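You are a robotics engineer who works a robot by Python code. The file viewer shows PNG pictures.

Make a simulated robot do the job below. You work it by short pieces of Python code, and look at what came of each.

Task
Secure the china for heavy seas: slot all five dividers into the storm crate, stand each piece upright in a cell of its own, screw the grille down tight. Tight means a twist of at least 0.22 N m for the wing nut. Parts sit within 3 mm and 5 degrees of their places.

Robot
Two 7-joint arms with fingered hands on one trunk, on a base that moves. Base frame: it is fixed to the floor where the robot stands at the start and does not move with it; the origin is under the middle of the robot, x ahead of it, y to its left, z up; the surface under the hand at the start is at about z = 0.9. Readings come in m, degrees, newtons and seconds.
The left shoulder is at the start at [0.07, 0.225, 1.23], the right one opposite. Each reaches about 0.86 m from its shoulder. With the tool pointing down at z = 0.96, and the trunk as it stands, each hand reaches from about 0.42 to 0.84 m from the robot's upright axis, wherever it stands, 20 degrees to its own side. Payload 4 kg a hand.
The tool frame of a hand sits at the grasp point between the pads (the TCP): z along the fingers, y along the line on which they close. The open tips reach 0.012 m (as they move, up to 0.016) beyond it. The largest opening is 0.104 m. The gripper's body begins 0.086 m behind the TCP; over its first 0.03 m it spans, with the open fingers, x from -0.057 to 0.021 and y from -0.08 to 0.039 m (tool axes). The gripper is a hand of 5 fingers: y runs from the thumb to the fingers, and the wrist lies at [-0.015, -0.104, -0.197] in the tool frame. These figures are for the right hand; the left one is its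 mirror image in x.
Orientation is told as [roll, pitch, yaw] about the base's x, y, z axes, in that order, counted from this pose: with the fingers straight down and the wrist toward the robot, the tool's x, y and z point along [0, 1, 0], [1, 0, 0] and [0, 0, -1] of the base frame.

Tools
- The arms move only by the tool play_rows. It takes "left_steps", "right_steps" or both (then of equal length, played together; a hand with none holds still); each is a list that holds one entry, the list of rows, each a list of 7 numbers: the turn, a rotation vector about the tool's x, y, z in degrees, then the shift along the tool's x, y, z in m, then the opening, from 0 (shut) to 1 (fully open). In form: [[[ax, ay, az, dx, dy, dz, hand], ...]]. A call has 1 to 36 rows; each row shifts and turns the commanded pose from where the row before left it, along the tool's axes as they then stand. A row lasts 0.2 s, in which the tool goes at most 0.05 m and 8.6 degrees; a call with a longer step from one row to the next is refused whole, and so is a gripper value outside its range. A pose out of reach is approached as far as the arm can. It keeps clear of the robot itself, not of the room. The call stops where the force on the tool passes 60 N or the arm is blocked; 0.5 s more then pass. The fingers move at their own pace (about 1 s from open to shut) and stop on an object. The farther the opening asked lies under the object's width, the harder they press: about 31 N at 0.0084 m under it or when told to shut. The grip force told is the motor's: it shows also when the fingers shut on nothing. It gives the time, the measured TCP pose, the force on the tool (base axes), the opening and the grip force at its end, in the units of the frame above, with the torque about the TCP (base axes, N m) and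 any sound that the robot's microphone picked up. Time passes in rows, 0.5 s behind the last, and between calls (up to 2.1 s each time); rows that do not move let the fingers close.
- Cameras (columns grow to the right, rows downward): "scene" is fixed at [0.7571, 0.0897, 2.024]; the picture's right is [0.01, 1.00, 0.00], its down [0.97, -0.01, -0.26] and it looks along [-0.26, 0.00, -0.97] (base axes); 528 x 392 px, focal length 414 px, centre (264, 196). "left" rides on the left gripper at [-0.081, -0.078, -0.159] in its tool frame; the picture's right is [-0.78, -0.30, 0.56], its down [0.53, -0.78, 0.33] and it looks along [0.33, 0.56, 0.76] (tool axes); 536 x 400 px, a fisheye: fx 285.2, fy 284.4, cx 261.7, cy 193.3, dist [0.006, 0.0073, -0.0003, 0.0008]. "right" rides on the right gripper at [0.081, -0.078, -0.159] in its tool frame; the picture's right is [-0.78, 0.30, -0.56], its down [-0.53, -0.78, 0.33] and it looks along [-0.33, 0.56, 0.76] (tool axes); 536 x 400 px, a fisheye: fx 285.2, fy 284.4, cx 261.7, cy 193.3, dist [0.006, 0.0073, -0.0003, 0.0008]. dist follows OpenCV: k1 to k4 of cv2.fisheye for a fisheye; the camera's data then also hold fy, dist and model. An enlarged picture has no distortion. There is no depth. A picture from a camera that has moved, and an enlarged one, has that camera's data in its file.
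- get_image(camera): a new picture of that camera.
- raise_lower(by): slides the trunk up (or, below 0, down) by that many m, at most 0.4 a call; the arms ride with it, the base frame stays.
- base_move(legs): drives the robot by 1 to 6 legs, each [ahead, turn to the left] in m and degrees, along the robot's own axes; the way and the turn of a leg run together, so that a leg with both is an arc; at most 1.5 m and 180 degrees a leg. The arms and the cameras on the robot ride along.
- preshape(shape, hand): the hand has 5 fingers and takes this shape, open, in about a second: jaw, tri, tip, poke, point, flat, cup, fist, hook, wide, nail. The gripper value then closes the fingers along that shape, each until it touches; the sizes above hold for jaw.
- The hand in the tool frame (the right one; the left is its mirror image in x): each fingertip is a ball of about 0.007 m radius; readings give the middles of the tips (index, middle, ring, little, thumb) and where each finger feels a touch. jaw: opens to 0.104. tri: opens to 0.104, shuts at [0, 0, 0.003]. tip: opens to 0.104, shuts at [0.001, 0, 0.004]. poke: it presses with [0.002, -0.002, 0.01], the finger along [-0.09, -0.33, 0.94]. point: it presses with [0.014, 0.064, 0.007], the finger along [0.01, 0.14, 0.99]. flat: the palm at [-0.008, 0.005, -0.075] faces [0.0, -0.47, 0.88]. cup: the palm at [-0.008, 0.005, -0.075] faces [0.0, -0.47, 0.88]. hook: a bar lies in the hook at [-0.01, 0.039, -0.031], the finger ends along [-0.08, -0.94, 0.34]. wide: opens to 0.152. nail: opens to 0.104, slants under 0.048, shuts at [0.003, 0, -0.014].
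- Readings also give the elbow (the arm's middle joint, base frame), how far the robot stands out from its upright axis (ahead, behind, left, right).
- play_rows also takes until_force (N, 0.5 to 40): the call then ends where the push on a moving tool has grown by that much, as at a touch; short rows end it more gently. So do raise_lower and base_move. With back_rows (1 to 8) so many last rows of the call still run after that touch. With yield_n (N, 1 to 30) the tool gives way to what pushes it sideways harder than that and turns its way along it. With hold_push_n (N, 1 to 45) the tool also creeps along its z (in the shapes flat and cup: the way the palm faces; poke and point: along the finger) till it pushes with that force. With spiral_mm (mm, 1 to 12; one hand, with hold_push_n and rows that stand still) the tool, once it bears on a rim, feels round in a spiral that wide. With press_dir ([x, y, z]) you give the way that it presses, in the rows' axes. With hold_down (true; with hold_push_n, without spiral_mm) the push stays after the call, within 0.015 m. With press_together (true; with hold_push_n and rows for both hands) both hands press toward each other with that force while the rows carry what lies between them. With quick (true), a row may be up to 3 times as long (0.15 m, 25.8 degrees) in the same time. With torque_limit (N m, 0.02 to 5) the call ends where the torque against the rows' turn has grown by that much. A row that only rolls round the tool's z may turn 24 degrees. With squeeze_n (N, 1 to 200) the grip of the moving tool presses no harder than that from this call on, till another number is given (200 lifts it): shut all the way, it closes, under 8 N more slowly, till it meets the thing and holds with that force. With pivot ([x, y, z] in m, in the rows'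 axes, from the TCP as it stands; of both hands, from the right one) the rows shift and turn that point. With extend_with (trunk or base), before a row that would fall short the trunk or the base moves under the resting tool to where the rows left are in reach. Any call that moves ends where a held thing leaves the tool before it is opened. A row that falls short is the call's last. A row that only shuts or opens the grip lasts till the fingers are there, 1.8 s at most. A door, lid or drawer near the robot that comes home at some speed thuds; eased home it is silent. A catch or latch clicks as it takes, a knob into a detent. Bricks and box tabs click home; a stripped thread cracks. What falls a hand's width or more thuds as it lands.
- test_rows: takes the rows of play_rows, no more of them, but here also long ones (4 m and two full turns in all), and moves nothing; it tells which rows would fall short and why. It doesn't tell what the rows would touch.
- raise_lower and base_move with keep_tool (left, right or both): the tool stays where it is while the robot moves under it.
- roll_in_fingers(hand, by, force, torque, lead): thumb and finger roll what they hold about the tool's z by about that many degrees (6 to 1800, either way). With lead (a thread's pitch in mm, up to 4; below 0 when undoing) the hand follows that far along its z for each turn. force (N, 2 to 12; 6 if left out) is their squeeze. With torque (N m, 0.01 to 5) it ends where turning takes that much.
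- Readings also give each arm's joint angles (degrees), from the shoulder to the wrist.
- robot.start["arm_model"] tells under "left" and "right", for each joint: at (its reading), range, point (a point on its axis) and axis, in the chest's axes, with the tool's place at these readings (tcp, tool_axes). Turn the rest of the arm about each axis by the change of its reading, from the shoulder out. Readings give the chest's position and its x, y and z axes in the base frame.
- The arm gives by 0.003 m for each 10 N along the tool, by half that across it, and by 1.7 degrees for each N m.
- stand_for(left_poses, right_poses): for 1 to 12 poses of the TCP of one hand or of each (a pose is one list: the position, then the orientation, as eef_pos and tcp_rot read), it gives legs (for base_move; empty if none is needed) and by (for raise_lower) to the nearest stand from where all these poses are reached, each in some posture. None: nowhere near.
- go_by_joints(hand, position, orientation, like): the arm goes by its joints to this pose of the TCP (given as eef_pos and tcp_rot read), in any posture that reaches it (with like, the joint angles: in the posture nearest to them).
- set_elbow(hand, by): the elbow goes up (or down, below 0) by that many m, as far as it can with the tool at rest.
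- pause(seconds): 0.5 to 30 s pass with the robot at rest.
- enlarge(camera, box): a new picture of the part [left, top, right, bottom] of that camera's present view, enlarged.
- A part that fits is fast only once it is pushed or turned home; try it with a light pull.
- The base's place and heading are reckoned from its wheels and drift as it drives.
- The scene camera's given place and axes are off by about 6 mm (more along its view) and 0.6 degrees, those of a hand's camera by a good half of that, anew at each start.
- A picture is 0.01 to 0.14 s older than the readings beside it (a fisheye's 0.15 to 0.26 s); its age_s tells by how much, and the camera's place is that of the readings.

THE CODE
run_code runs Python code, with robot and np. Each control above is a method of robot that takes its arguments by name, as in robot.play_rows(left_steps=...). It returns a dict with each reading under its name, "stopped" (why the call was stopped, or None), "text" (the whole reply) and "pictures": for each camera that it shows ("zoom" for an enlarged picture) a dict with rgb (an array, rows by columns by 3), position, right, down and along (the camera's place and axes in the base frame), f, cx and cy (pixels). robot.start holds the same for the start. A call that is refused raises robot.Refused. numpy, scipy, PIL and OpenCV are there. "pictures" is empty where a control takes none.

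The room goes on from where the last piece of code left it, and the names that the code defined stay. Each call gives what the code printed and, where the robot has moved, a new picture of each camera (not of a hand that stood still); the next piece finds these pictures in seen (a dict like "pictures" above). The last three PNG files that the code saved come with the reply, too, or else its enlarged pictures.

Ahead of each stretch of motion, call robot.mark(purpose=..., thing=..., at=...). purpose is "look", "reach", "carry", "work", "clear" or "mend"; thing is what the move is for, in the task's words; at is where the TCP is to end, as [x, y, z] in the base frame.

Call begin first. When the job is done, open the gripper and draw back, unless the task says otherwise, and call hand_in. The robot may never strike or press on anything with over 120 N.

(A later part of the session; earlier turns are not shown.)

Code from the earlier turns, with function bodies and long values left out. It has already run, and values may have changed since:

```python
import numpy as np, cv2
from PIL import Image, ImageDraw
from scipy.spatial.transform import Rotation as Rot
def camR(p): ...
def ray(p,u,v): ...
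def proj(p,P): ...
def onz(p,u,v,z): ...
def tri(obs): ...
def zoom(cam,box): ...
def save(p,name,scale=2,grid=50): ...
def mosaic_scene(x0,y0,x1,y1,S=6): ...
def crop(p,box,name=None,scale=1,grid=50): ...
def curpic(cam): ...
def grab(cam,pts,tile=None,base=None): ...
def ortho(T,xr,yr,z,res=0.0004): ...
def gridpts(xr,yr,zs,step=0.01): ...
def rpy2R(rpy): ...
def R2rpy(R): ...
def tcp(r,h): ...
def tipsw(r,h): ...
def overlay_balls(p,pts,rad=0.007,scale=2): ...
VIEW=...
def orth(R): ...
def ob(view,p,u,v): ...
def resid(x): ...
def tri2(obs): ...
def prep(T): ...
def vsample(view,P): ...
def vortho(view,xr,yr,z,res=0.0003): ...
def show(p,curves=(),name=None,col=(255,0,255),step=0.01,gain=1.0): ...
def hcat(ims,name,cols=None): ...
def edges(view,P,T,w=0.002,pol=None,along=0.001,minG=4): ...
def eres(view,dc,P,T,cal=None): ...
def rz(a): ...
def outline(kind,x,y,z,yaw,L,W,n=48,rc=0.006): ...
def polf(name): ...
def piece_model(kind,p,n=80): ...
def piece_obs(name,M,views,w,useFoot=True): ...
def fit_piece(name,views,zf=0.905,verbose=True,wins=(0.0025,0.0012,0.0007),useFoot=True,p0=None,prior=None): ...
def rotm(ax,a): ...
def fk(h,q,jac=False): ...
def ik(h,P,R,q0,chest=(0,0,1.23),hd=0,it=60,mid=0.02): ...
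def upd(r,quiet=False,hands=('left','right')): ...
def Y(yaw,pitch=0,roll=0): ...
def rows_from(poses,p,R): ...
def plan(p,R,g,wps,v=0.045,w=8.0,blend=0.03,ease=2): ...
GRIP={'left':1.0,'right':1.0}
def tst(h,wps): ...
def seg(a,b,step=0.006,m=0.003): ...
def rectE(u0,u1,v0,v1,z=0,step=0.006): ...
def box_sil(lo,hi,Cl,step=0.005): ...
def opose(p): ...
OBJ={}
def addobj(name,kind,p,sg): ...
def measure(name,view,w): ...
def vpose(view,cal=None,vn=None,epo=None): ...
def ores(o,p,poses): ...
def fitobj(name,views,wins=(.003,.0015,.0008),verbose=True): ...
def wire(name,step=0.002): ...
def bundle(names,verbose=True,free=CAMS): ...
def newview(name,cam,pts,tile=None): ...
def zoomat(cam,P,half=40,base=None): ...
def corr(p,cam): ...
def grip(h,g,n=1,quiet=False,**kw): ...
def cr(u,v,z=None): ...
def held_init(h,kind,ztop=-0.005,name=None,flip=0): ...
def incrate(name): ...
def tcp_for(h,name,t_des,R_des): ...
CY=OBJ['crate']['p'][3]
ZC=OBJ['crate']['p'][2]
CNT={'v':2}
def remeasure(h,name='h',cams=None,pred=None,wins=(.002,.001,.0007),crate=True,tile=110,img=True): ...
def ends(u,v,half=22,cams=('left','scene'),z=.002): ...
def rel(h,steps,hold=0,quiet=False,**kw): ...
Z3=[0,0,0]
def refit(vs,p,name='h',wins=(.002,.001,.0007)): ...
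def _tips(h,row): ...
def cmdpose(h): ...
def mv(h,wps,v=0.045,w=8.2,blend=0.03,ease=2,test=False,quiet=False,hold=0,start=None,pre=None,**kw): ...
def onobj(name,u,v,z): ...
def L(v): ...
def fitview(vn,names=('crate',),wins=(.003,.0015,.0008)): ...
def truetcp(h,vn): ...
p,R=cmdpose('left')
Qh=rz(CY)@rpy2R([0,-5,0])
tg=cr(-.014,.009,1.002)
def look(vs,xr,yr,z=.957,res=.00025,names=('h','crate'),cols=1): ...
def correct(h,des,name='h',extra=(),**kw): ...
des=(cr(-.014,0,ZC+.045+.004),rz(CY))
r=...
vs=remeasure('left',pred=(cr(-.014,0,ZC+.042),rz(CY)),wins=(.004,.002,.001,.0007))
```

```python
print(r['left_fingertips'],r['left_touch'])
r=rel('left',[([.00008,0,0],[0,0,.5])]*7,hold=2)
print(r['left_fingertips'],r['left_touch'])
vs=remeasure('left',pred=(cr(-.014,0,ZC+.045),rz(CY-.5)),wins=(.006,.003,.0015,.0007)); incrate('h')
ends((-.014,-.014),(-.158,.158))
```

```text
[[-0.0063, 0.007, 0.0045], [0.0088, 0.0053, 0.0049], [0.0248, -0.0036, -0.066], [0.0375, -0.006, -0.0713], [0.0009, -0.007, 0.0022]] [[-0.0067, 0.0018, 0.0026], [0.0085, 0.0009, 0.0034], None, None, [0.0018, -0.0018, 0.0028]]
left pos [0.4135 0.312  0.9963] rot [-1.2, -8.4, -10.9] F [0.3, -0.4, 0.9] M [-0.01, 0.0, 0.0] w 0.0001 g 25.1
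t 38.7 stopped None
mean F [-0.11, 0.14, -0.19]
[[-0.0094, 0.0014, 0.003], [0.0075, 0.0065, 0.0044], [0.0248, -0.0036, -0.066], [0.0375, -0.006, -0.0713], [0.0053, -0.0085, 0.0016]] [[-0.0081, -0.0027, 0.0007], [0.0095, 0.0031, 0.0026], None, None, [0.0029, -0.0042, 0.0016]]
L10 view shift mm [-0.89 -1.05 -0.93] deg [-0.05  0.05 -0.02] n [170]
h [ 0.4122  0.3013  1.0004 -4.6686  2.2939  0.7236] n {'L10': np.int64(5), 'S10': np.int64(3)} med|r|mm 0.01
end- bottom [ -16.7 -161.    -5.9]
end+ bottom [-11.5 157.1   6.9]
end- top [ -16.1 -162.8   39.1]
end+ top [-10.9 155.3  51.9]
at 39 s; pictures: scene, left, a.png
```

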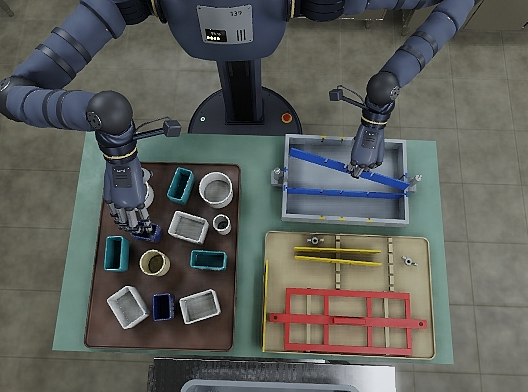

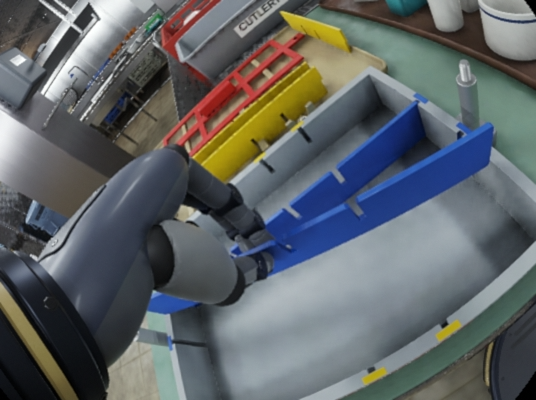

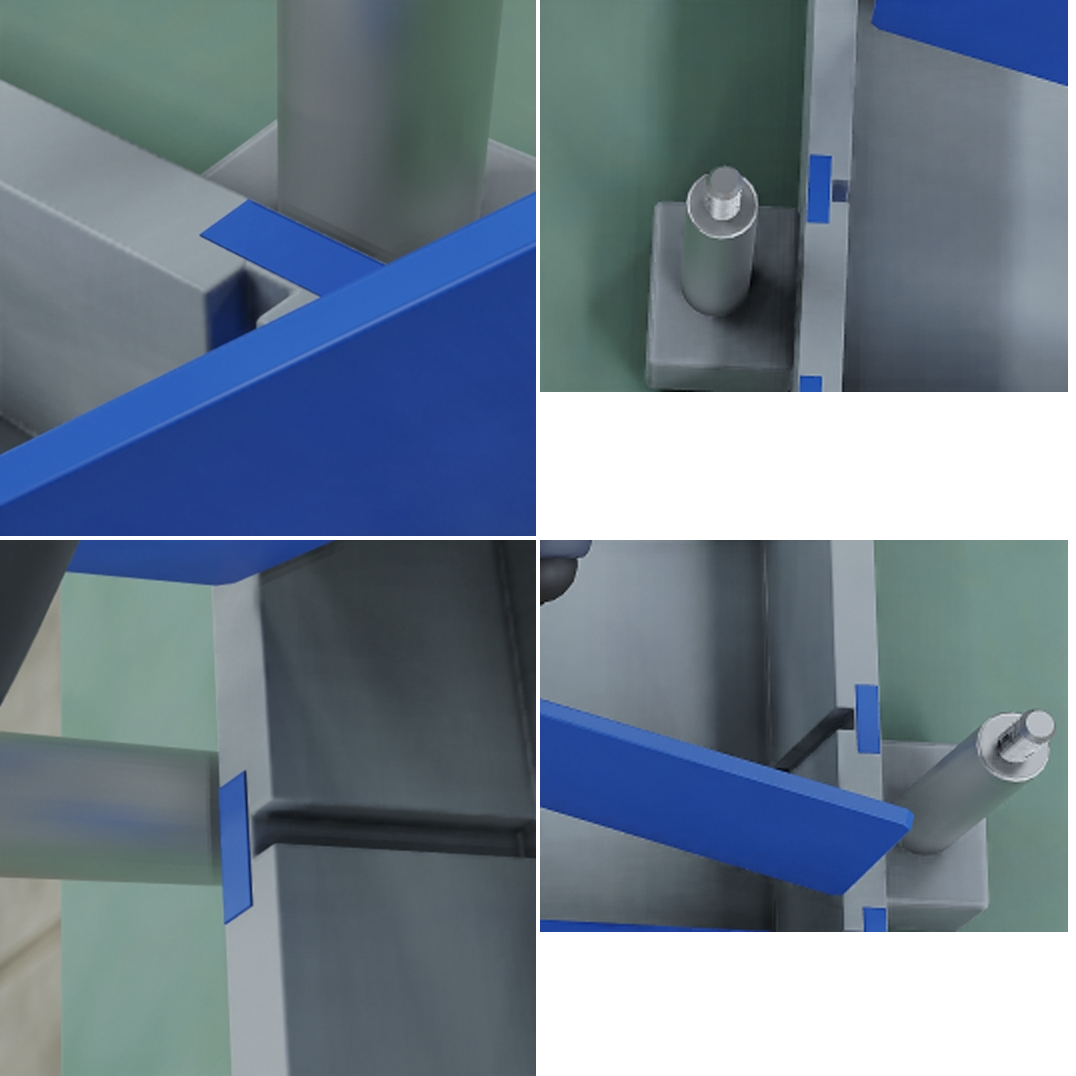

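```python
robot.mark(purpose='mend',thing='second blue divider',at=[0.4135,0.312,1.002])
r=rel('left',[([0,0,.003],Z3),([0,0,.003],Z3)],hold=4,squeeze_n=10)
print(r['left_fingertips'],r['left_touch'])
def coarse(h,name='h',base=None):
    """coarse pose search for a held plate from the colour mask in the last views"""
    pass
CNT['v']+=1; k=CNT['v']; vs=['L%d'%k,'S%d'%k]
newview(vs[0],'left',gridpts((.30,.55),(.13,.48),[.955,1.01],.02),tile=120); newview(vs[1],'scene',gridpts((.34,.50),(.13,.48),[.955,1.01],.01))
fitview(vs[0])
look(vs,(.33,.50),(.12,.49),z=1.005,res=.0003,names=())
```

```text
left pos [0.4127 0.3122 1.0034] rot [-1.2, -8.4, -10.9] F [-0.4, 0.2, 0.2] M [-0.04, 0.0, 0.0] w 0.0009 g 10.2
t 40.0 stopped None
mean F [-0.37, -0.06, -0.39]
[[-0.0081, 0.0059, 0.0043], [0.0087, 0.0058, 0.0042], [0.0248, -0.0036, -0.066], [0.0375, -0.006, -0.0713], [0.0024, -0.0079, 0.0016]] [[-0.0082, 0.0007, 0.003], [0.0091, 0.0008, 0.0032], None, None, [0.0023, -0.0033, 0.0034]]
L11 view shift mm [-0.26  0.44  0.23] deg [0.02 0.04 0.02] n [182]
at 40 s; pictures: scene, left, a.png
```

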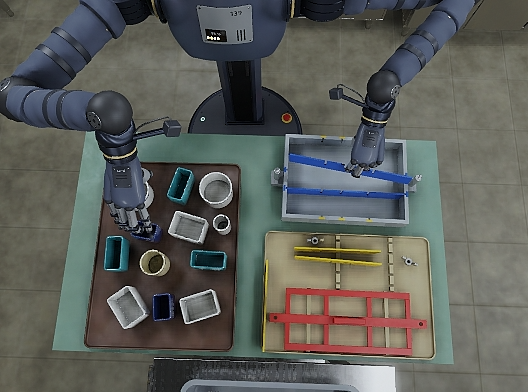

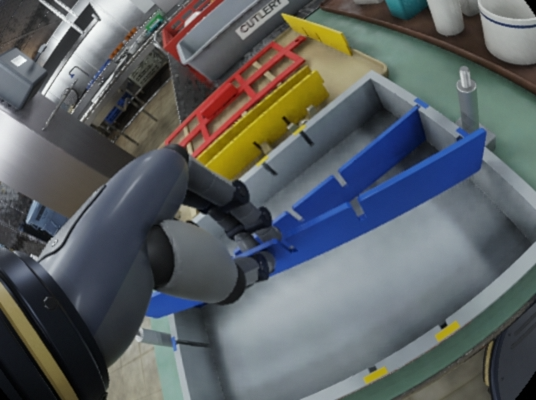

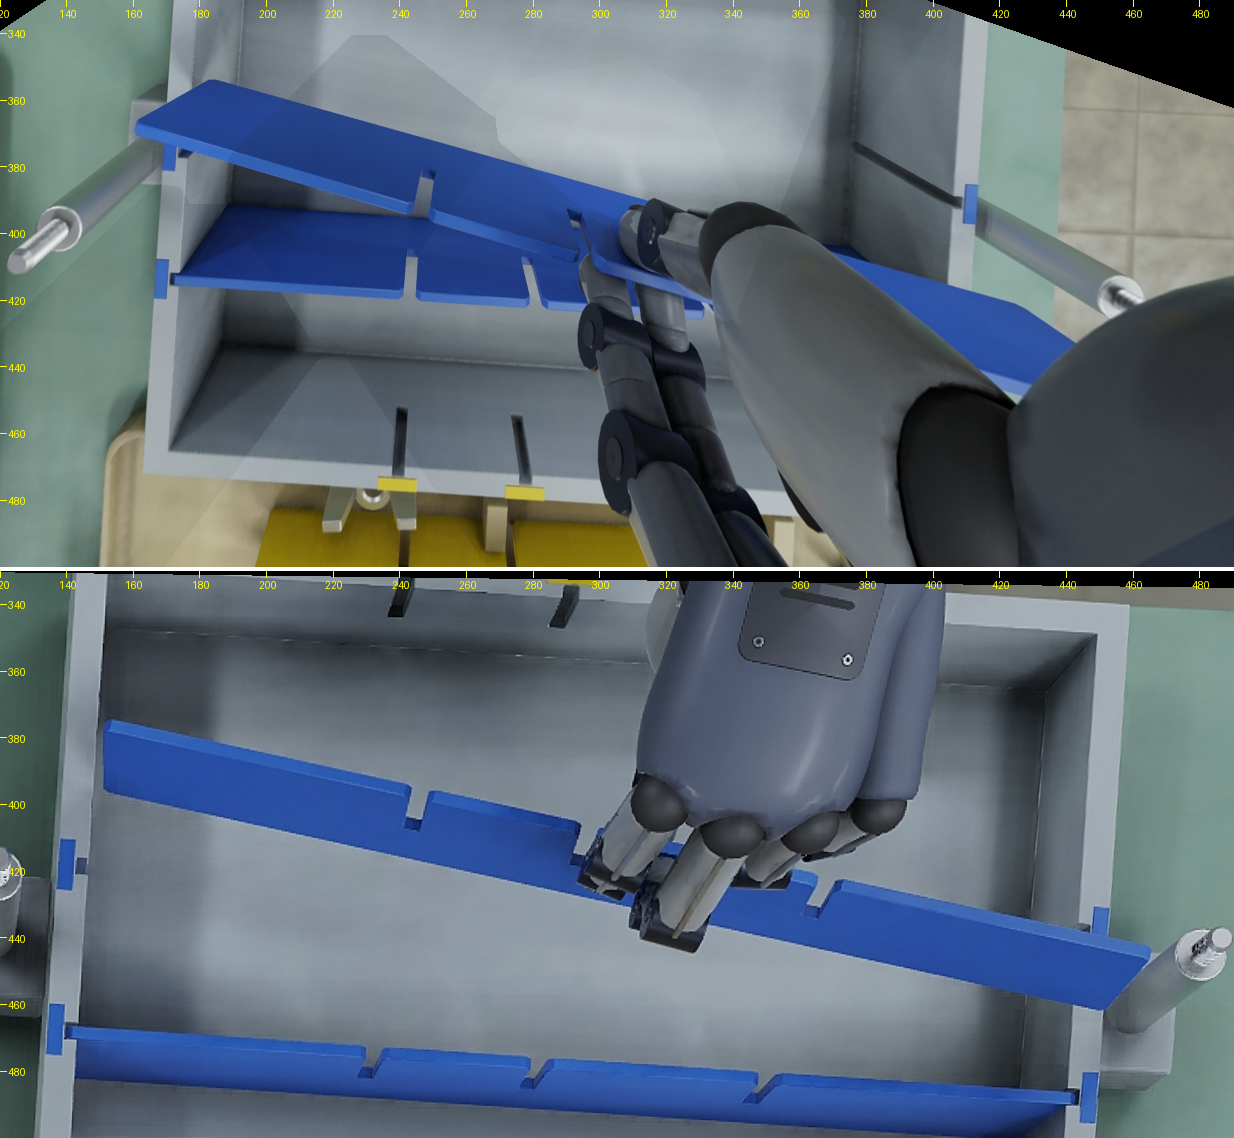

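```python
a,_=tri([(vortho(vs[0],(.33,.332),(.12,.122),1.005,.0003),138,126),(vortho(vs[1],(.33,.332),(.12,.122),1.005,.0003),108,723-571)]); print(a,_)
best=None
for pit in (0,2,4,6):
    for z in (1.004,1.008):
        OBJ['h']['p']=np.array([.410,.3035,z,-12.5,pit,-2.]); OBJ['h']['p0']=OBJ['h']['p'].copy(); OBJ['h']['obs']={}
        fitobj('h',vs,wins=(.006,.003,.0015,.0007),verbose=False); n=sum(len(o[0]) for o in OBJ['h']['obs'].values())
        if best is None or n>best[0]: best=(n,OBJ['h']['p'].copy())
refit(vs,best[1],wins=(.001,.0007))
look(vs,(.33,.50),(.12,.49),z=1.005,res=.0003,names=('h',))
```

```text
[0.3723 0.1538 0.9944] [0.001, 0.001]
h [  0.4103   0.3065   1.0064 -13.8796   3.8574  -2.027 ] n {'L11': np.int64(68), 'S11': np.int64(127)} med|r|mm 0.05
end- bottom [ -41.4 -152.5   -4.1]
end+ bottom [ 14.1 160.3  17.3]
end- top [ -43.5 -155.2   40.8]
end+ top [ 12.  157.6  62.2]
at 40 s; pictures: a.png
```

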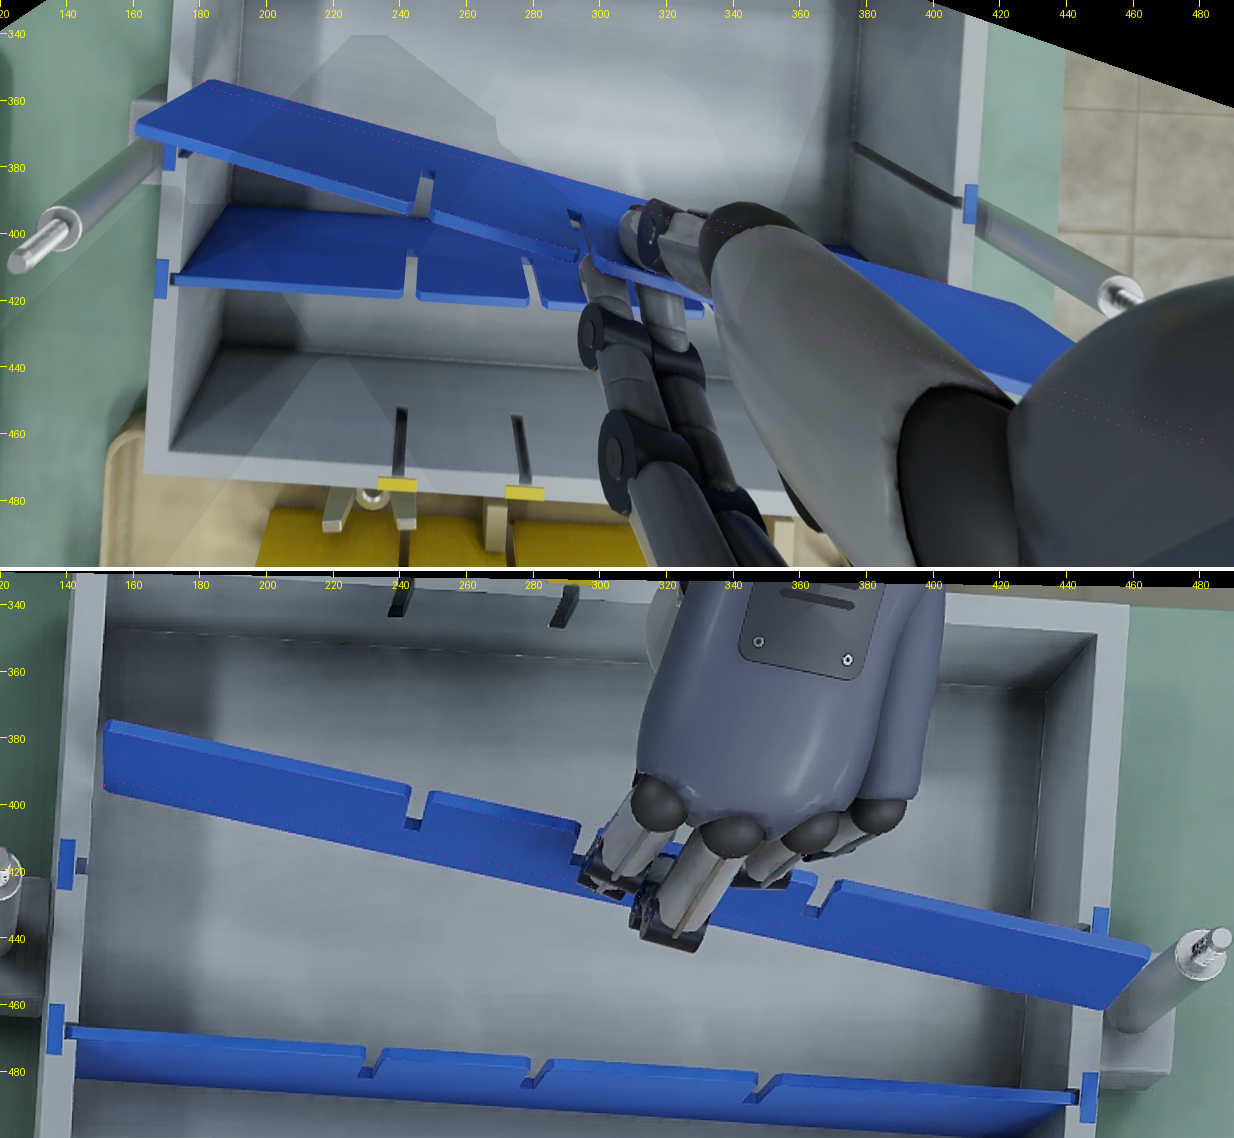

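```python
def des_end(u0,u1,v,z,pitch,L=.1592,end=-1):
    """pose with the chosen end's bottom corner at crate (u0,v,z), the other end at u1"""
    yaw=CY+np.degrees(np.arctan2(-(u1-u0)*(-end),2*L)); R=rz(yaw)@Rot.from_euler('x',pitch,degrees=True).as_matrix()
    c=cr(u0,v,ZC+z); return c-R@[0,end*L,-.045],R
des=des_end(-.014,-.014,-.1542,-.003,2.5)
robot.mark(purpose='carry',thing='second blue divider',at=L(cr(-.014,.009,.95)))
r=correct('left',des,v=.01,w=2.5,ease=1,hold=3)
print(r['left_fingertips'],r['left_touch'])
vs=remeasure('left',pred=des,wins=(.006,.003,.0015,.0007)); incrate('h')
ends((-.014,-.014),(-.158,.158))
```

```text
left pos [0.4148 0.3145 0.9995] rot [-2.0, -6.4, -0.5] F [-0.8, 0.0, -0.7] M [0.0, -0.02, 0.03] w 0.0002 g 10.0
t 41.9 stopped None
  err mm [ 1.1  0.2 -0.3] chest [0.001, -0.0014, 1.2291] meanF [0.31, 0.05, -0.27]
[[-0.0086, 0.0058, 0.0037], [0.0086, 0.0066, 0.0025], [0.0248, -0.0036, -0.066], [0.0375, -0.006, -0.0713], [0.0006, -0.0075, 0.0029]] [[-0.0098, 0.0008, 0.0048], [0.009, 0.0014, 0.0031], None, None, [0.0003, -0.0026, 0.0031]]
L12 view shift mm [-0.81 -0.68  0.12] deg [-0.05  0.01  0.11] n [202]
h [ 0.4119  0.3073  1.0021 -0.2736  3.7046 -3.1661] n {'L12': np.int64(75), 'S12': np.int64(122)} med|r|mm 0.03
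end- bottom [  -2.  -153.4   -7.9]
end+ bottom [-21.8 163.8  12.7]
end- top [  -4.3 -156.4   36.9]
end+ top [-24.1 160.7  57.5]
at 42 s; pictures: scene, left, a.png
```

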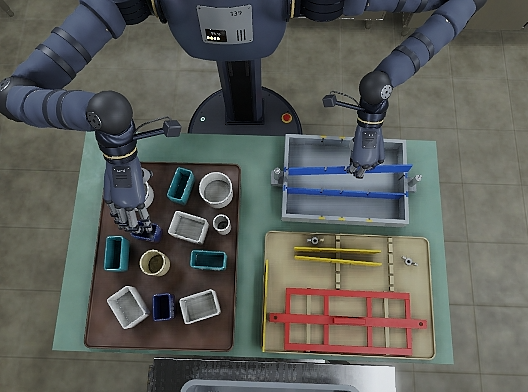

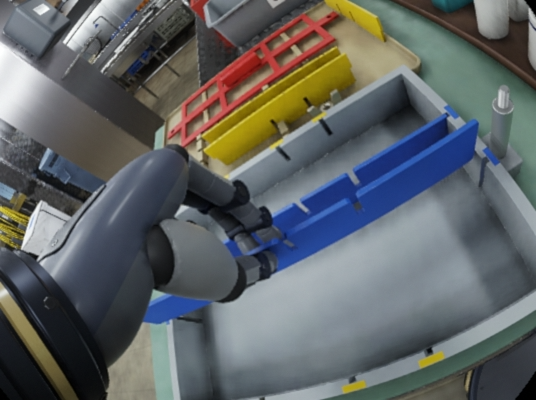

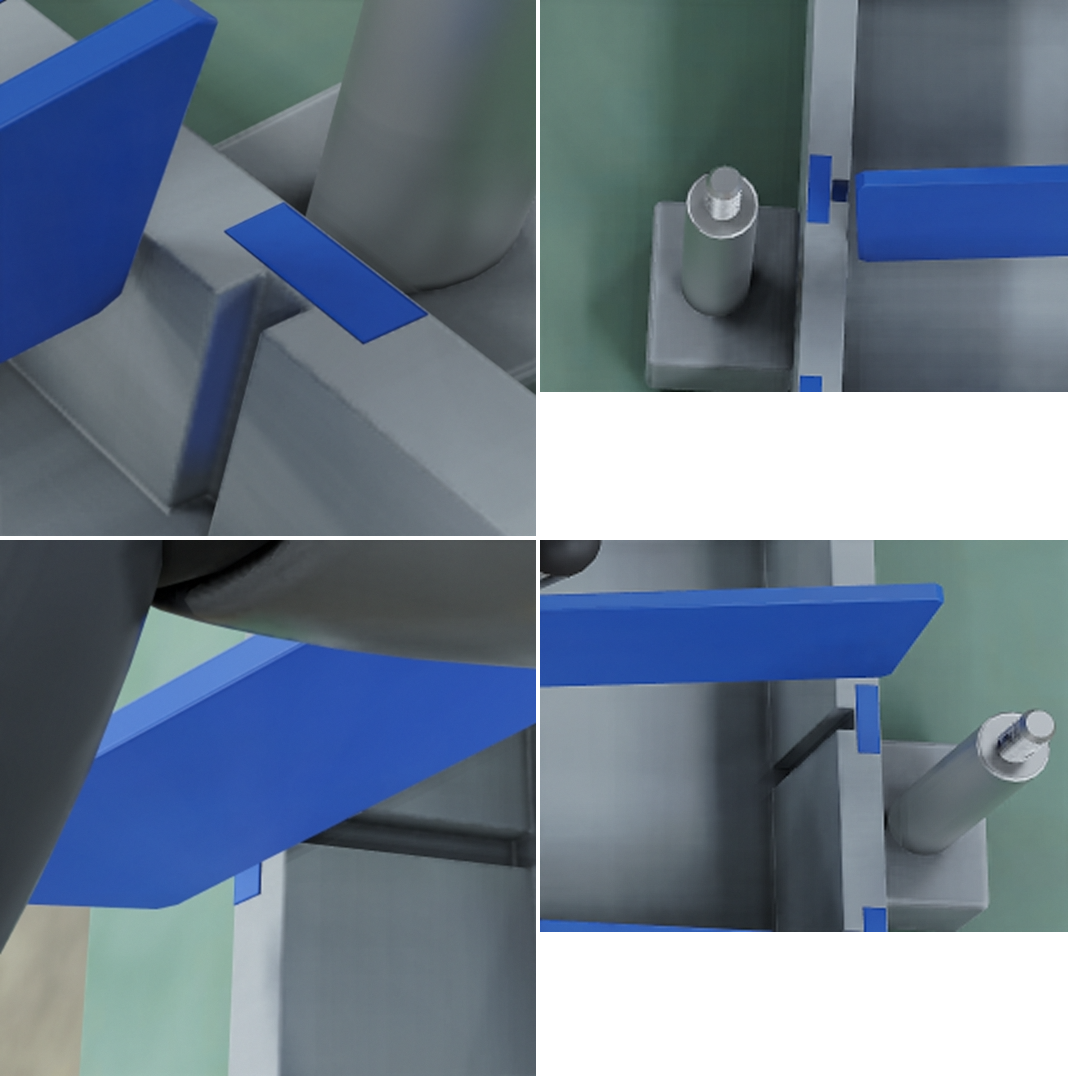

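```python
des=des_end(-.014,-.014,-.1545,-.005,2.5)
r=correct('left',des,v=.01,w=1.5,ease=1,hold=3)
print(r['left_fingertips'],r['left_touch'])
vs=remeasure('left',pred=des,wins=(.006,.003,.0015,.0007)); incrate('h')
ends((-.014,-.014),(-.158,.158))
```

```text
left pos [0.4153 0.3144 0.9998] rot [-3.7, -3.5, -3.7] F [0.6, -0.4, 0.1] M [0.03, 0.01, 0.01] w 0.0002 g 10.1
t 43.6 stopped None
  err mm [ 1.2 -0.   0.6] chest [0.001, -0.0014, 1.2291] meanF [-0.21, 0.41, -0.54]
[[-0.0086, 0.0058, 0.0037], [0.0076, 0.0061, 0.0039], [0.0248, -0.0036, -0.066], [0.0375, -0.006, -0.0713], [0.0006, -0.0075, 0.0029]] [[-0.0088, 0.0011, 0.0035], [0.0083, 0.0013, 0.0027], None, None, [0.0008, -0.0027, 0.0033]]
L13 view shift mm [-1.21  0.95  0.65] deg [0.   0.04 0.07] n [206]
h [ 0.4124  0.3069  1.0027 -2.7522  1.8762 -0.3076] n {'L13': np.int64(74), 'S13': np.int64(116)} med|r|mm 0.04
end- bottom [ -10.7 -155.8   -2.4]
end+ bottom [-16.3 162.4   8. ]
end- top [ -10.9 -157.3   42.6]
end+ top [-16.5 160.9  53. ]
at 44 s; pictures: scene, left, a.png
```

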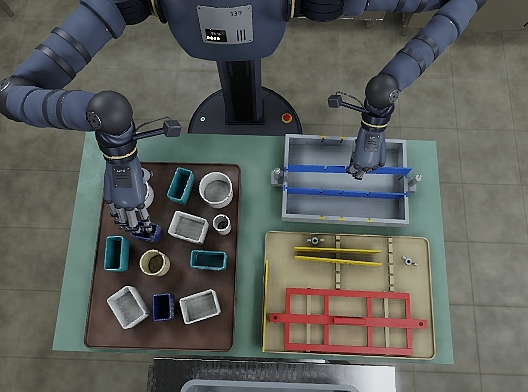

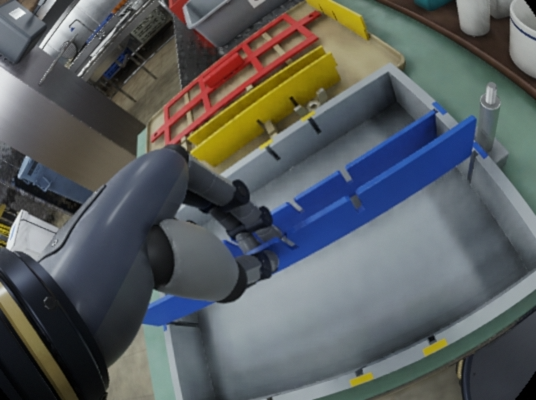

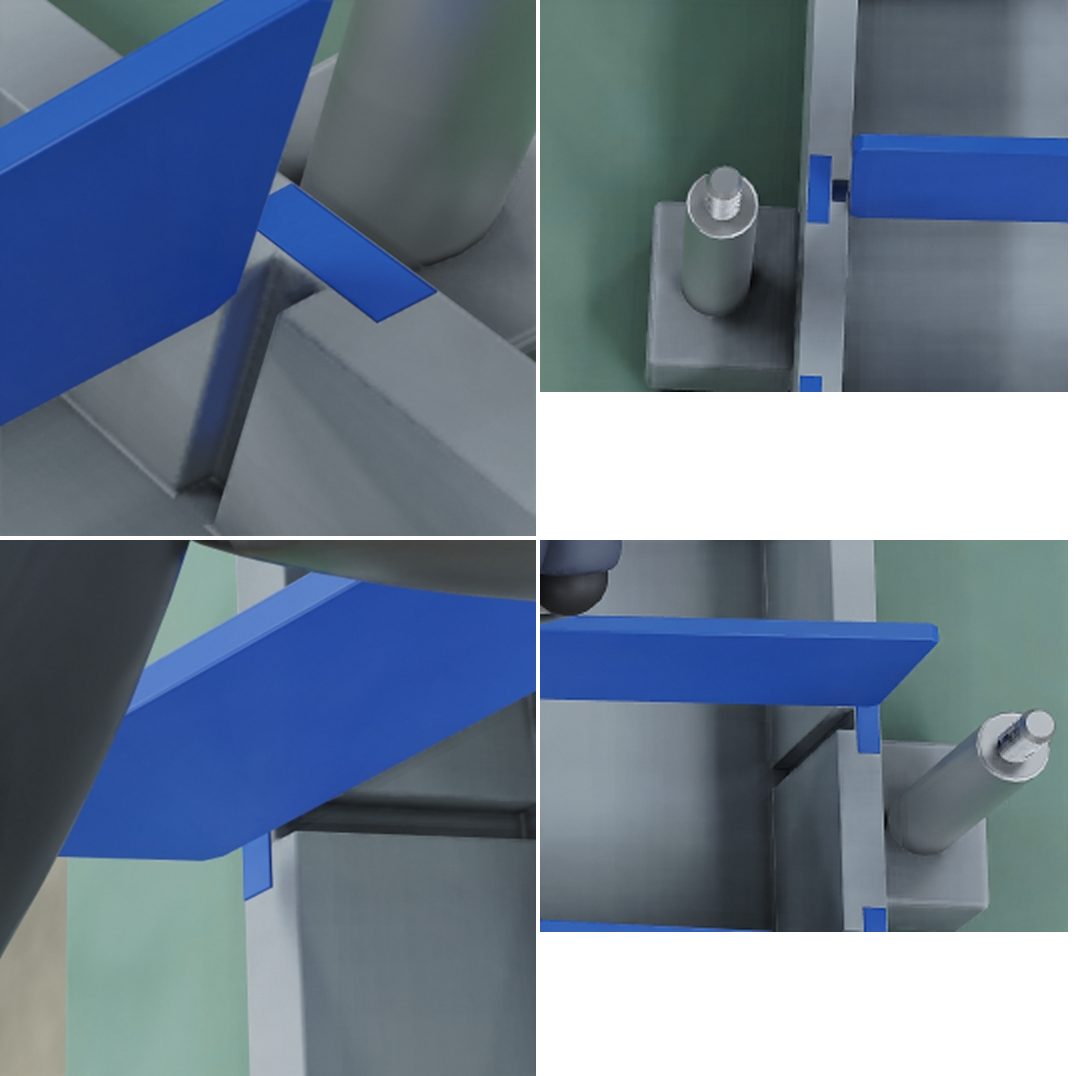

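```python
U=rz(CY)@[1,0,0]; V=rz(CY)@[0,1,0]; ZZ=np.array([0,0,1.])
r=rel('left',[(-.0002*U-.001*ZZ,[0,0,-.5])]*2+[(Z3,Z3)]*2+[(-.001*V,Z3)]*3,hold=2,until_force=2.5)
vs=remeasure('left',pred=des_end(-.014,-.014,-.158,-.0045,1.9),wins=(.004,.002,.001,.0007)); incrate('h')
ends((-.014,-.014),(-.158,.158))
```

```text
left pos [0.4141 0.3139 0.9967] rot [-3.7, -3.5, -4.5] F [-0.2, 2.1, 0.1] M [0.0, 0.0, 0.0] w 0.0002 g 10.1
t 45.5 stopped stopped in row 7 (left hand): the force on the tool changed by as much as was asked; the commanded pose now lies on the row's line, as far along as the tool got
L14 view shift mm [-0.48 -0.16 -0.19] deg [-0.    0.01  0.02] n [200]
h [ 0.4121  0.3077  1.0006 -2.6341  0.9803 -0.4799] n {'L14': np.int64(78), 'S14': np.int64(114)} med|r|mm 0.04
end- bottom [ -10.6 -155.8   -2. ]
end+ bottom [-16.8 162.5   3.4]
end- top [ -10.9 -156.6   43. ]
end+ top [-17.1 161.7  48.4]
at 45 s; pictures: scene, a.png
```

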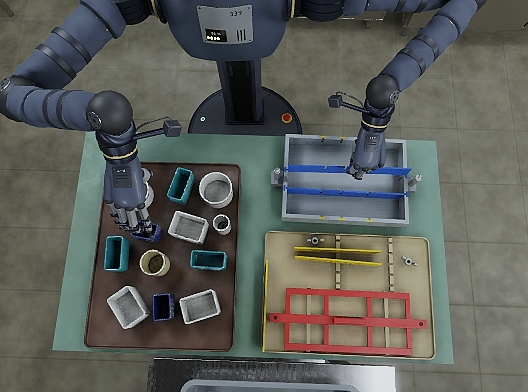

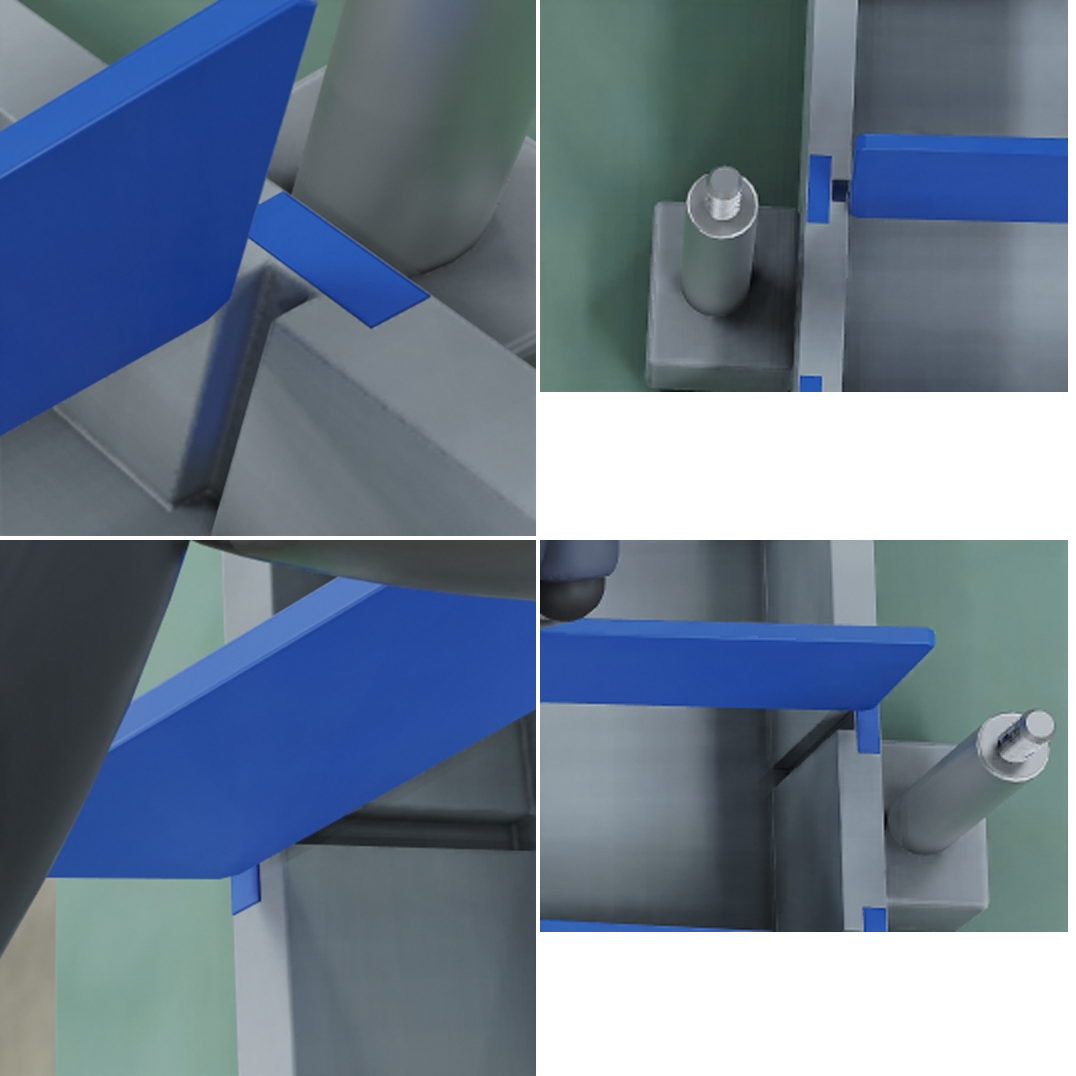

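```python
r=rel('left',[(.0025*V,Z3),(Z3,Z3),(Z3,list(U*.8))],hold=3)
vs=remeasure('left',pred=des_end(-.0135,-.015,-.1545,-.0045,1.8),wins=(.004,.002,.001,.0007)); incrate('h')
```

```text
left pos [0.4143 0.3169 0.9976] rot [-3.0, -3.3, -4.7] F [-0.1, -0.9, -0.9] M [0.0, 0.01, -0.01] w 0.0002 g 10.4
t 46.8 stopped None
mean F [0.21, 0.2, -0.39]
L15 view shift mm [ 0.02 -0.74 -0.35] deg [-0.03  0.04  0.04] n [205]
h [ 0.4118  0.3092  1.001  -0.3248  1.7662 -0.7867] n {'L15': np.int64(89), 'S15': np.int64(116)} med|r|mm 0.04
end- bottom [  -4.3 -153.3   -3.7]
end+ bottom [-23.4 164.3   6.1]
end- top [  -4.9 -154.8   41.3]
end+ top [-23.9 162.9  51.1]
at 47 s; pictures: scene, 534_zoom.png, 536_zoom.png, 537_zoom.png
```

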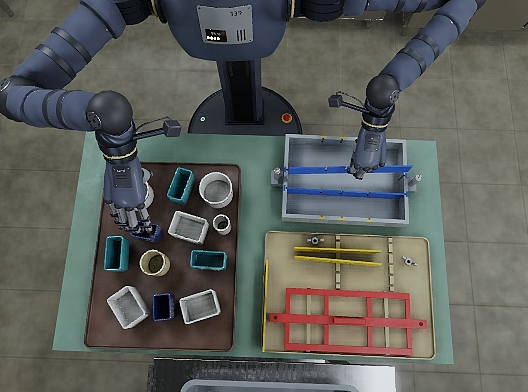

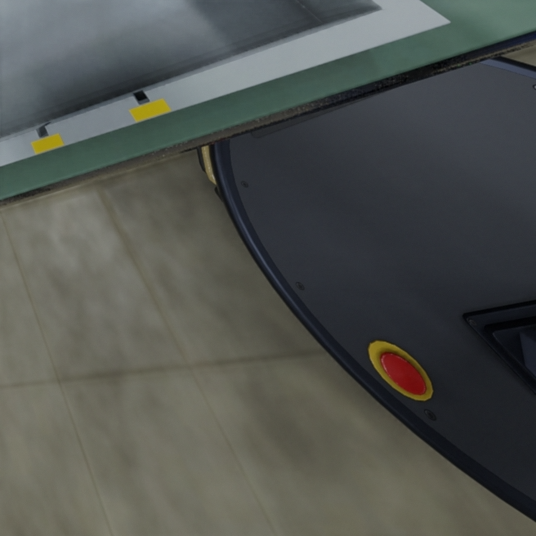

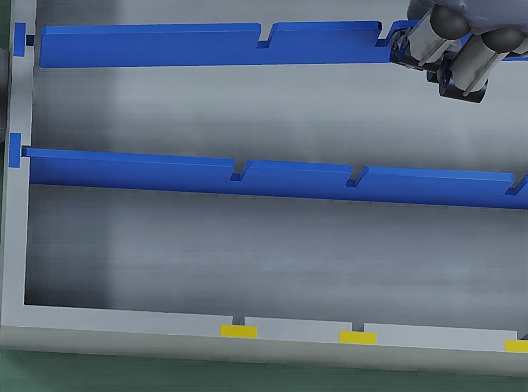

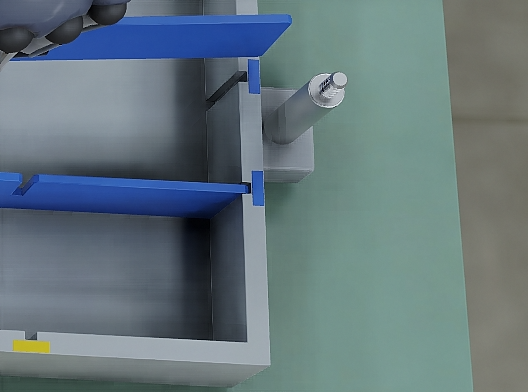

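```python
def quick(name='h',pred=None,wins=(.008,.004,.002,.0008)):
    """scene camera only: height, pitch and lean stay near the last fit"""
    o=OBJ[name]; CNT['v']+=1; vn='S%d'%CNT['v']; w=wire(name,.01)
    newview(vn,'scene',np.vstack([w+[d,0,0] for d in (-.015,0,.015)])); sg=o['sg'].copy()
    o['p0']=o['p'].copy(); o['sg']=np.array([.01,.01,.0002,10,.1,3]); o['obs']={}
    fitobj(name,[vn],wins=wins); o['sg']=sg; del VIEW[vn]['base']
    return vn
for i in range(4):
    r=upd(robot.pause(seconds=1.0),True); quick(); print(r['time'],r['left_grip_force'],r['left_fingertips'][0],r['left_fingertips'][1],r['left_fingertips'][4])
Image.fromarray(np.array(curpic('left')['rgb']).astype(np.uint8)).save('a.png')
```

```text
h [ 0.4119  0.3092  1.001  -0.3348  1.7786 -0.7725] n {'S16': np.int64(116)} med|r|mm 0.05
47.8 10.6 [-0.0082, 0.0068, 0.0042] [0.0082, 0.0052, 0.0045] [0.0002, -0.0082, 0.0031]
h [ 0.4122  0.3092  1.001  -0.1641  2.6069  0.295 ] n {'S17': np.int64(117)} med|r|mm 0.04
48.8 10.5 [-0.0092, 0.0067, 0.0038] [0.0092, 0.0056, 0.0055] [0.0002, -0.0082, 0.0031]
h [ 0.4122  0.3092  1.001  -0.1795  2.6149  0.3074] n {'S18': np.int64(117)} med|r|mm 0.04
49.8 10.5 [-0.0092, 0.0067, 0.0038] [0.0092, 0.0056, 0.0055] [0.0002, -0.0082, 0.0031]
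h [ 0.4122  0.3092  1.001  -0.1777  2.6216  0.3078] n {'S19': np.int64(117)} med|r|mm 0.04
50.8 10.3 [-0.0092, 0.0067, 0.0038] [0.0092, 0.0056, 0.0055] [0.0002, -0.0082, 0.0031]
at 51 s; pictures: scene, a.png
```

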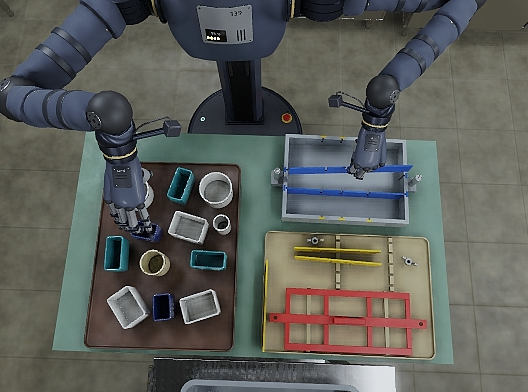

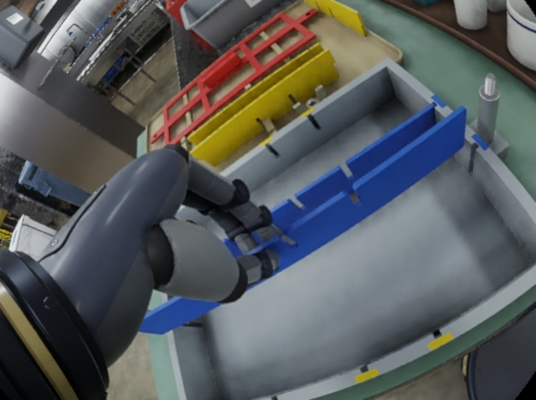

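```python
vs=remeasure('left',wins=(.003,.0015,.0007)); incrate('h')
des=des_end(-.014,-.014,-.1532,-.006,2.5)
r=correct('left',des,v=.01,w=1.2,ease=1,hold=3)
vs=remeasure('left',pred=des,wins=(.006,.003,.0015,.0007)); incrate('h')
ends((-.014,-.014),(-.158,.158))
```

```text
L20 view shift mm [ 0.08 -0.69 -0.36] deg [-0.03  0.03  0.03] n [201]
h [ 0.4122  0.3092  1.0011 -0.1657  2.589   0.2651] n {'L20': np.int64(86), 'S20': np.int64(117)} med|r|mm 0.03
end- bottom [  -4.4 -152.6   -5.9]
end+ bottom [-24.3 164.8   8.5]
end- top [  -4.1 -154.7   39. ]
end+ top [-23.9 162.8  53.4]
left pos [0.4145 0.3166 0.9965] rot [-2.8, -3.6, -8.3] F [-1.1, 0.2, -0.8] M [0.0, -0.03, 0.0] w 0.0012 g 9.9
t 52.6 stopped None
  err mm [ 0.1 -0.1 -1. ] chest [0.001, -0.0014, 1.2291] meanF [-0.03, 0.0, -0.85]
L21 view shift mm [-1.95 -0.89  0.1 ] deg [-0.04  0.02 -0.  ] n [186]
h [ 0.4128  0.3106  1.0003 -4.3629  1.6817  0.5242] n {'L21': np.int64(80), 'S21': np.int64(107)} med|r|mm 0.06
end- bottom [ -15.7 -152.3   -4.3]
end+ bottom [-12.2 166.    5.1]
end- top [ -15.3 -153.6   40.7]
end+ top [-11.8 164.7  50.1]
at 53 s; pictures: scene, left, a.png
```

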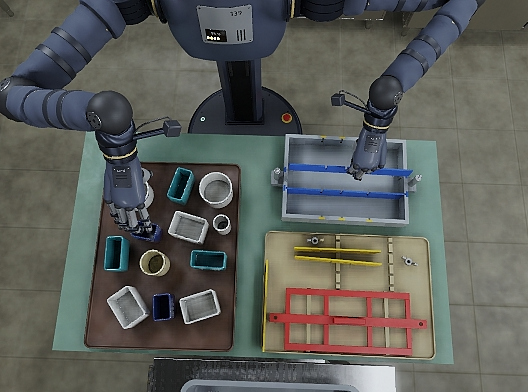

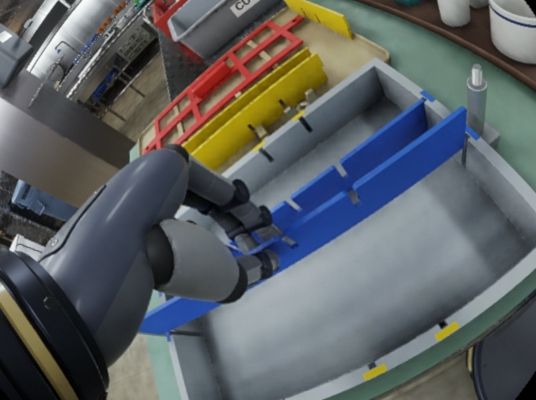

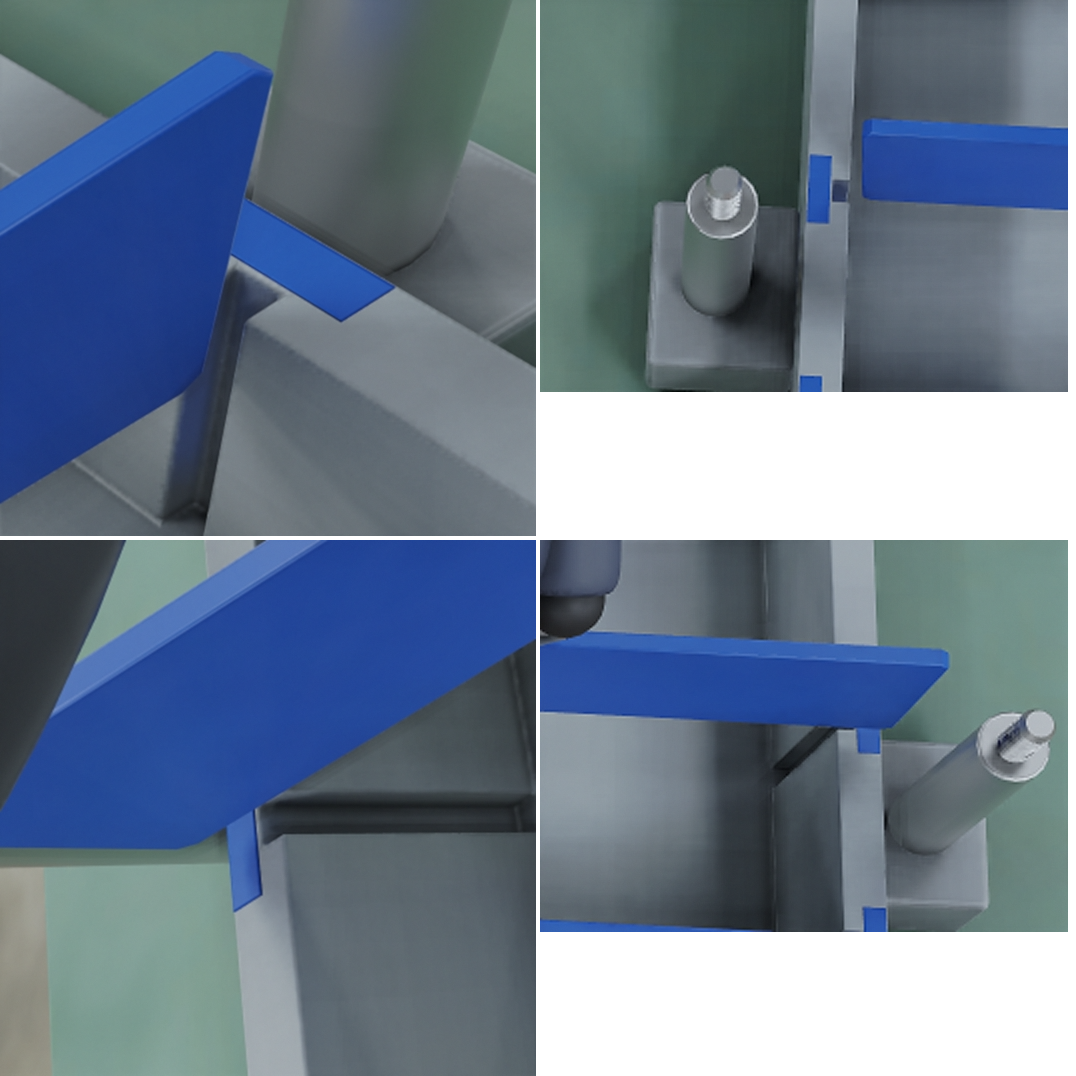

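```python
r=rel('left',[(.0017*U-.0025*V,Z3)],hold=1)
vs=remeasure('left',pred=des_end(-.014,-.0105,-.1548,-.0043,1.7),wins=(.004,.002,.001,.0007)); incrate('h')
ends((-.014,-.014),(-.158,.158))
```

```text
left pos [0.4175 0.3142 0.9991] rot [-3.0, -3.8, -8.3] F [0.5, 0.2, -1.2] M [0.0, 0.0, 0.0] w 0.0013 g 10.2
t 53.1 stopped None
L22 view shift mm [-2.1  -0.19  0.26] deg [-0.02  0.03  0.02] n [158]
h [ 0.4143  0.3073  1.0001 -5.8301  3.2572  1.5424] n {'L22': np.int64(77), 'S22': np.int64(116)} med|r|mm 0.05
end- bottom [ -18.9 -154.    -8.7]
end+ bottom [ -7.1 163.7   9.3]
end- top [ -17.8 -156.6   36.2]
end+ top [ -6.  161.1  54.3]
at 53 s; pictures: scene, a.png
```

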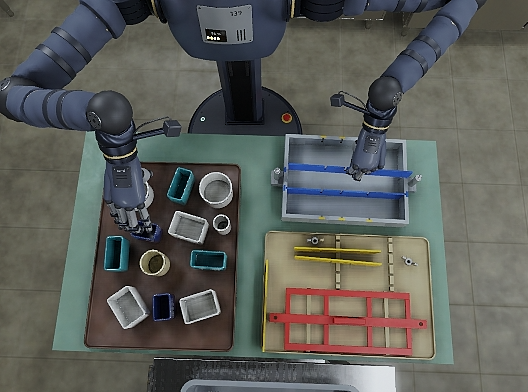

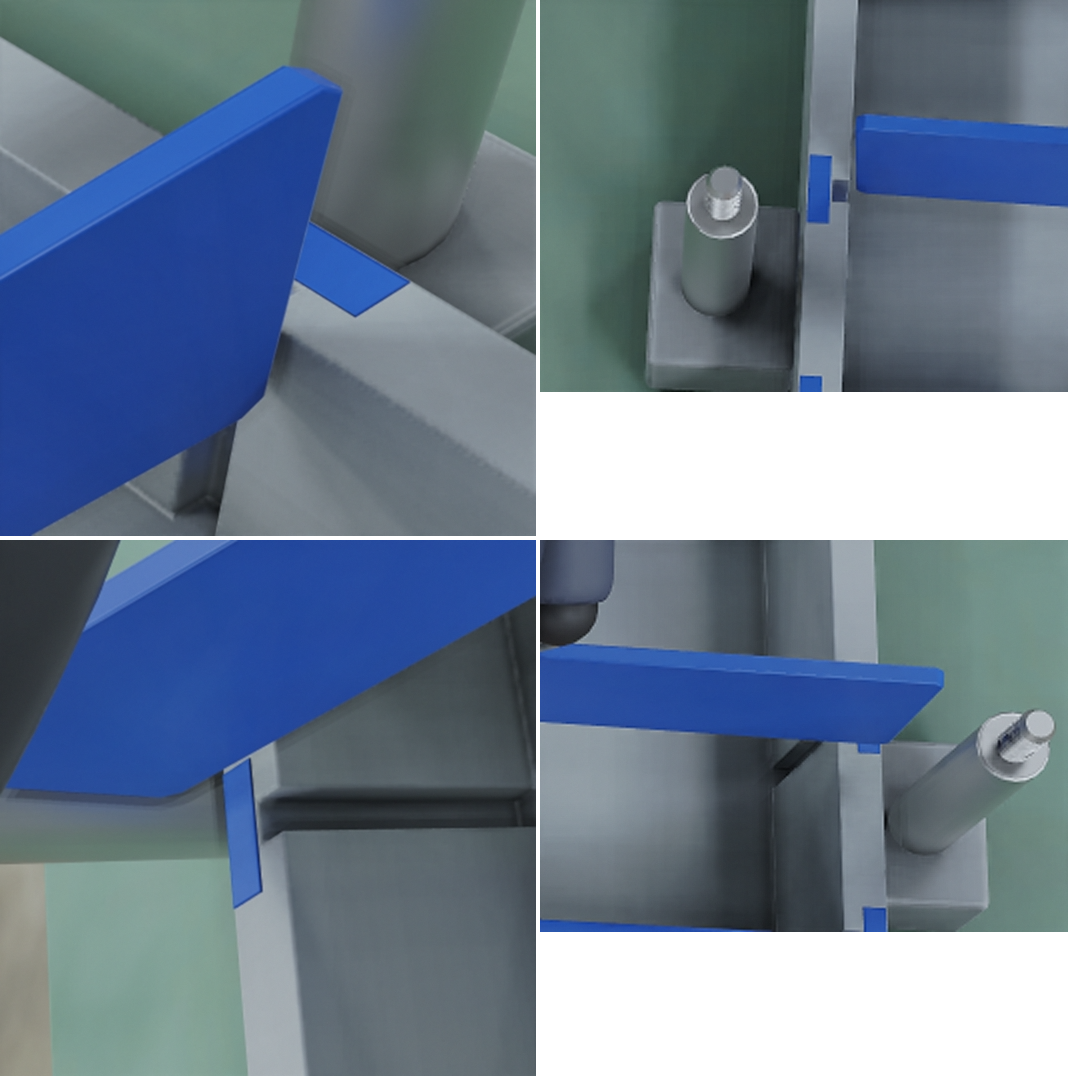

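```python
robot.mark(purpose='mend',thing='second blue divider',at=L(cr(-.014,.009,.995)))
t,Ro=opose(OBJ['h']['p']); p,R=cmdpose('left')
def via(des): 
    D=des[1]@Ro.T; return (np.array(des[0])+D@(p-t),D@R,GRIP['left'])
w1=via((cr(-.014,.004,ZC+.045+.004),rz(CY))); w2=via((cr(-.014,0,ZC+.045+.003),rz(CY))); w3=via((cr(-.014,0,ZC+.045-.003),rz(CY)))
poses=plan(p,R,0,[w1,w2],v=.003,w=1.2,blend=.001,ease=0)+plan(w2[0],w2[1],0,[w3],v=.0012,ease=0)
r=upd(robot.play_rows(left_steps=[rows_from(poses,p,R)],until_force=1.8),hands=('left',))
vs=remeasure('left',pred=(cr(-.014,0,ZC+.045),rz(CY)),wins=(.008,.004,.002,.001,.0007)); incrate('h')
ends((-.014,-.014),(-.158,.158))
```

```text
left pos [0.4145 0.3117 0.9919] rot [-5.7, -5.4, -6.4] F [0.2, 0.3, 0.2] M [0.05, -0.01, 0.01] w 0.0013 g 10.2
t 55.4 stopped None
L23 view shift mm [-0.05 -1.65  1.01] deg [-0.03 -0.01 -0.01] n [203]
h [ 0.4115  0.3038  0.9974 -4.111  -1.1198 -0.1476] n {'L23': np.int64(80), 'S23': np.int64(110)} med|r|mm 0.04
end- bottom [ -15.2 -161.4    0.6]
end+ bottom [-13.2 156.9  -5.6]
end- top [ -15.3 -160.5   45.6]
end+ top [-13.3 157.8  39.4]
at 55 s; pictures: scene, left, a.png
```

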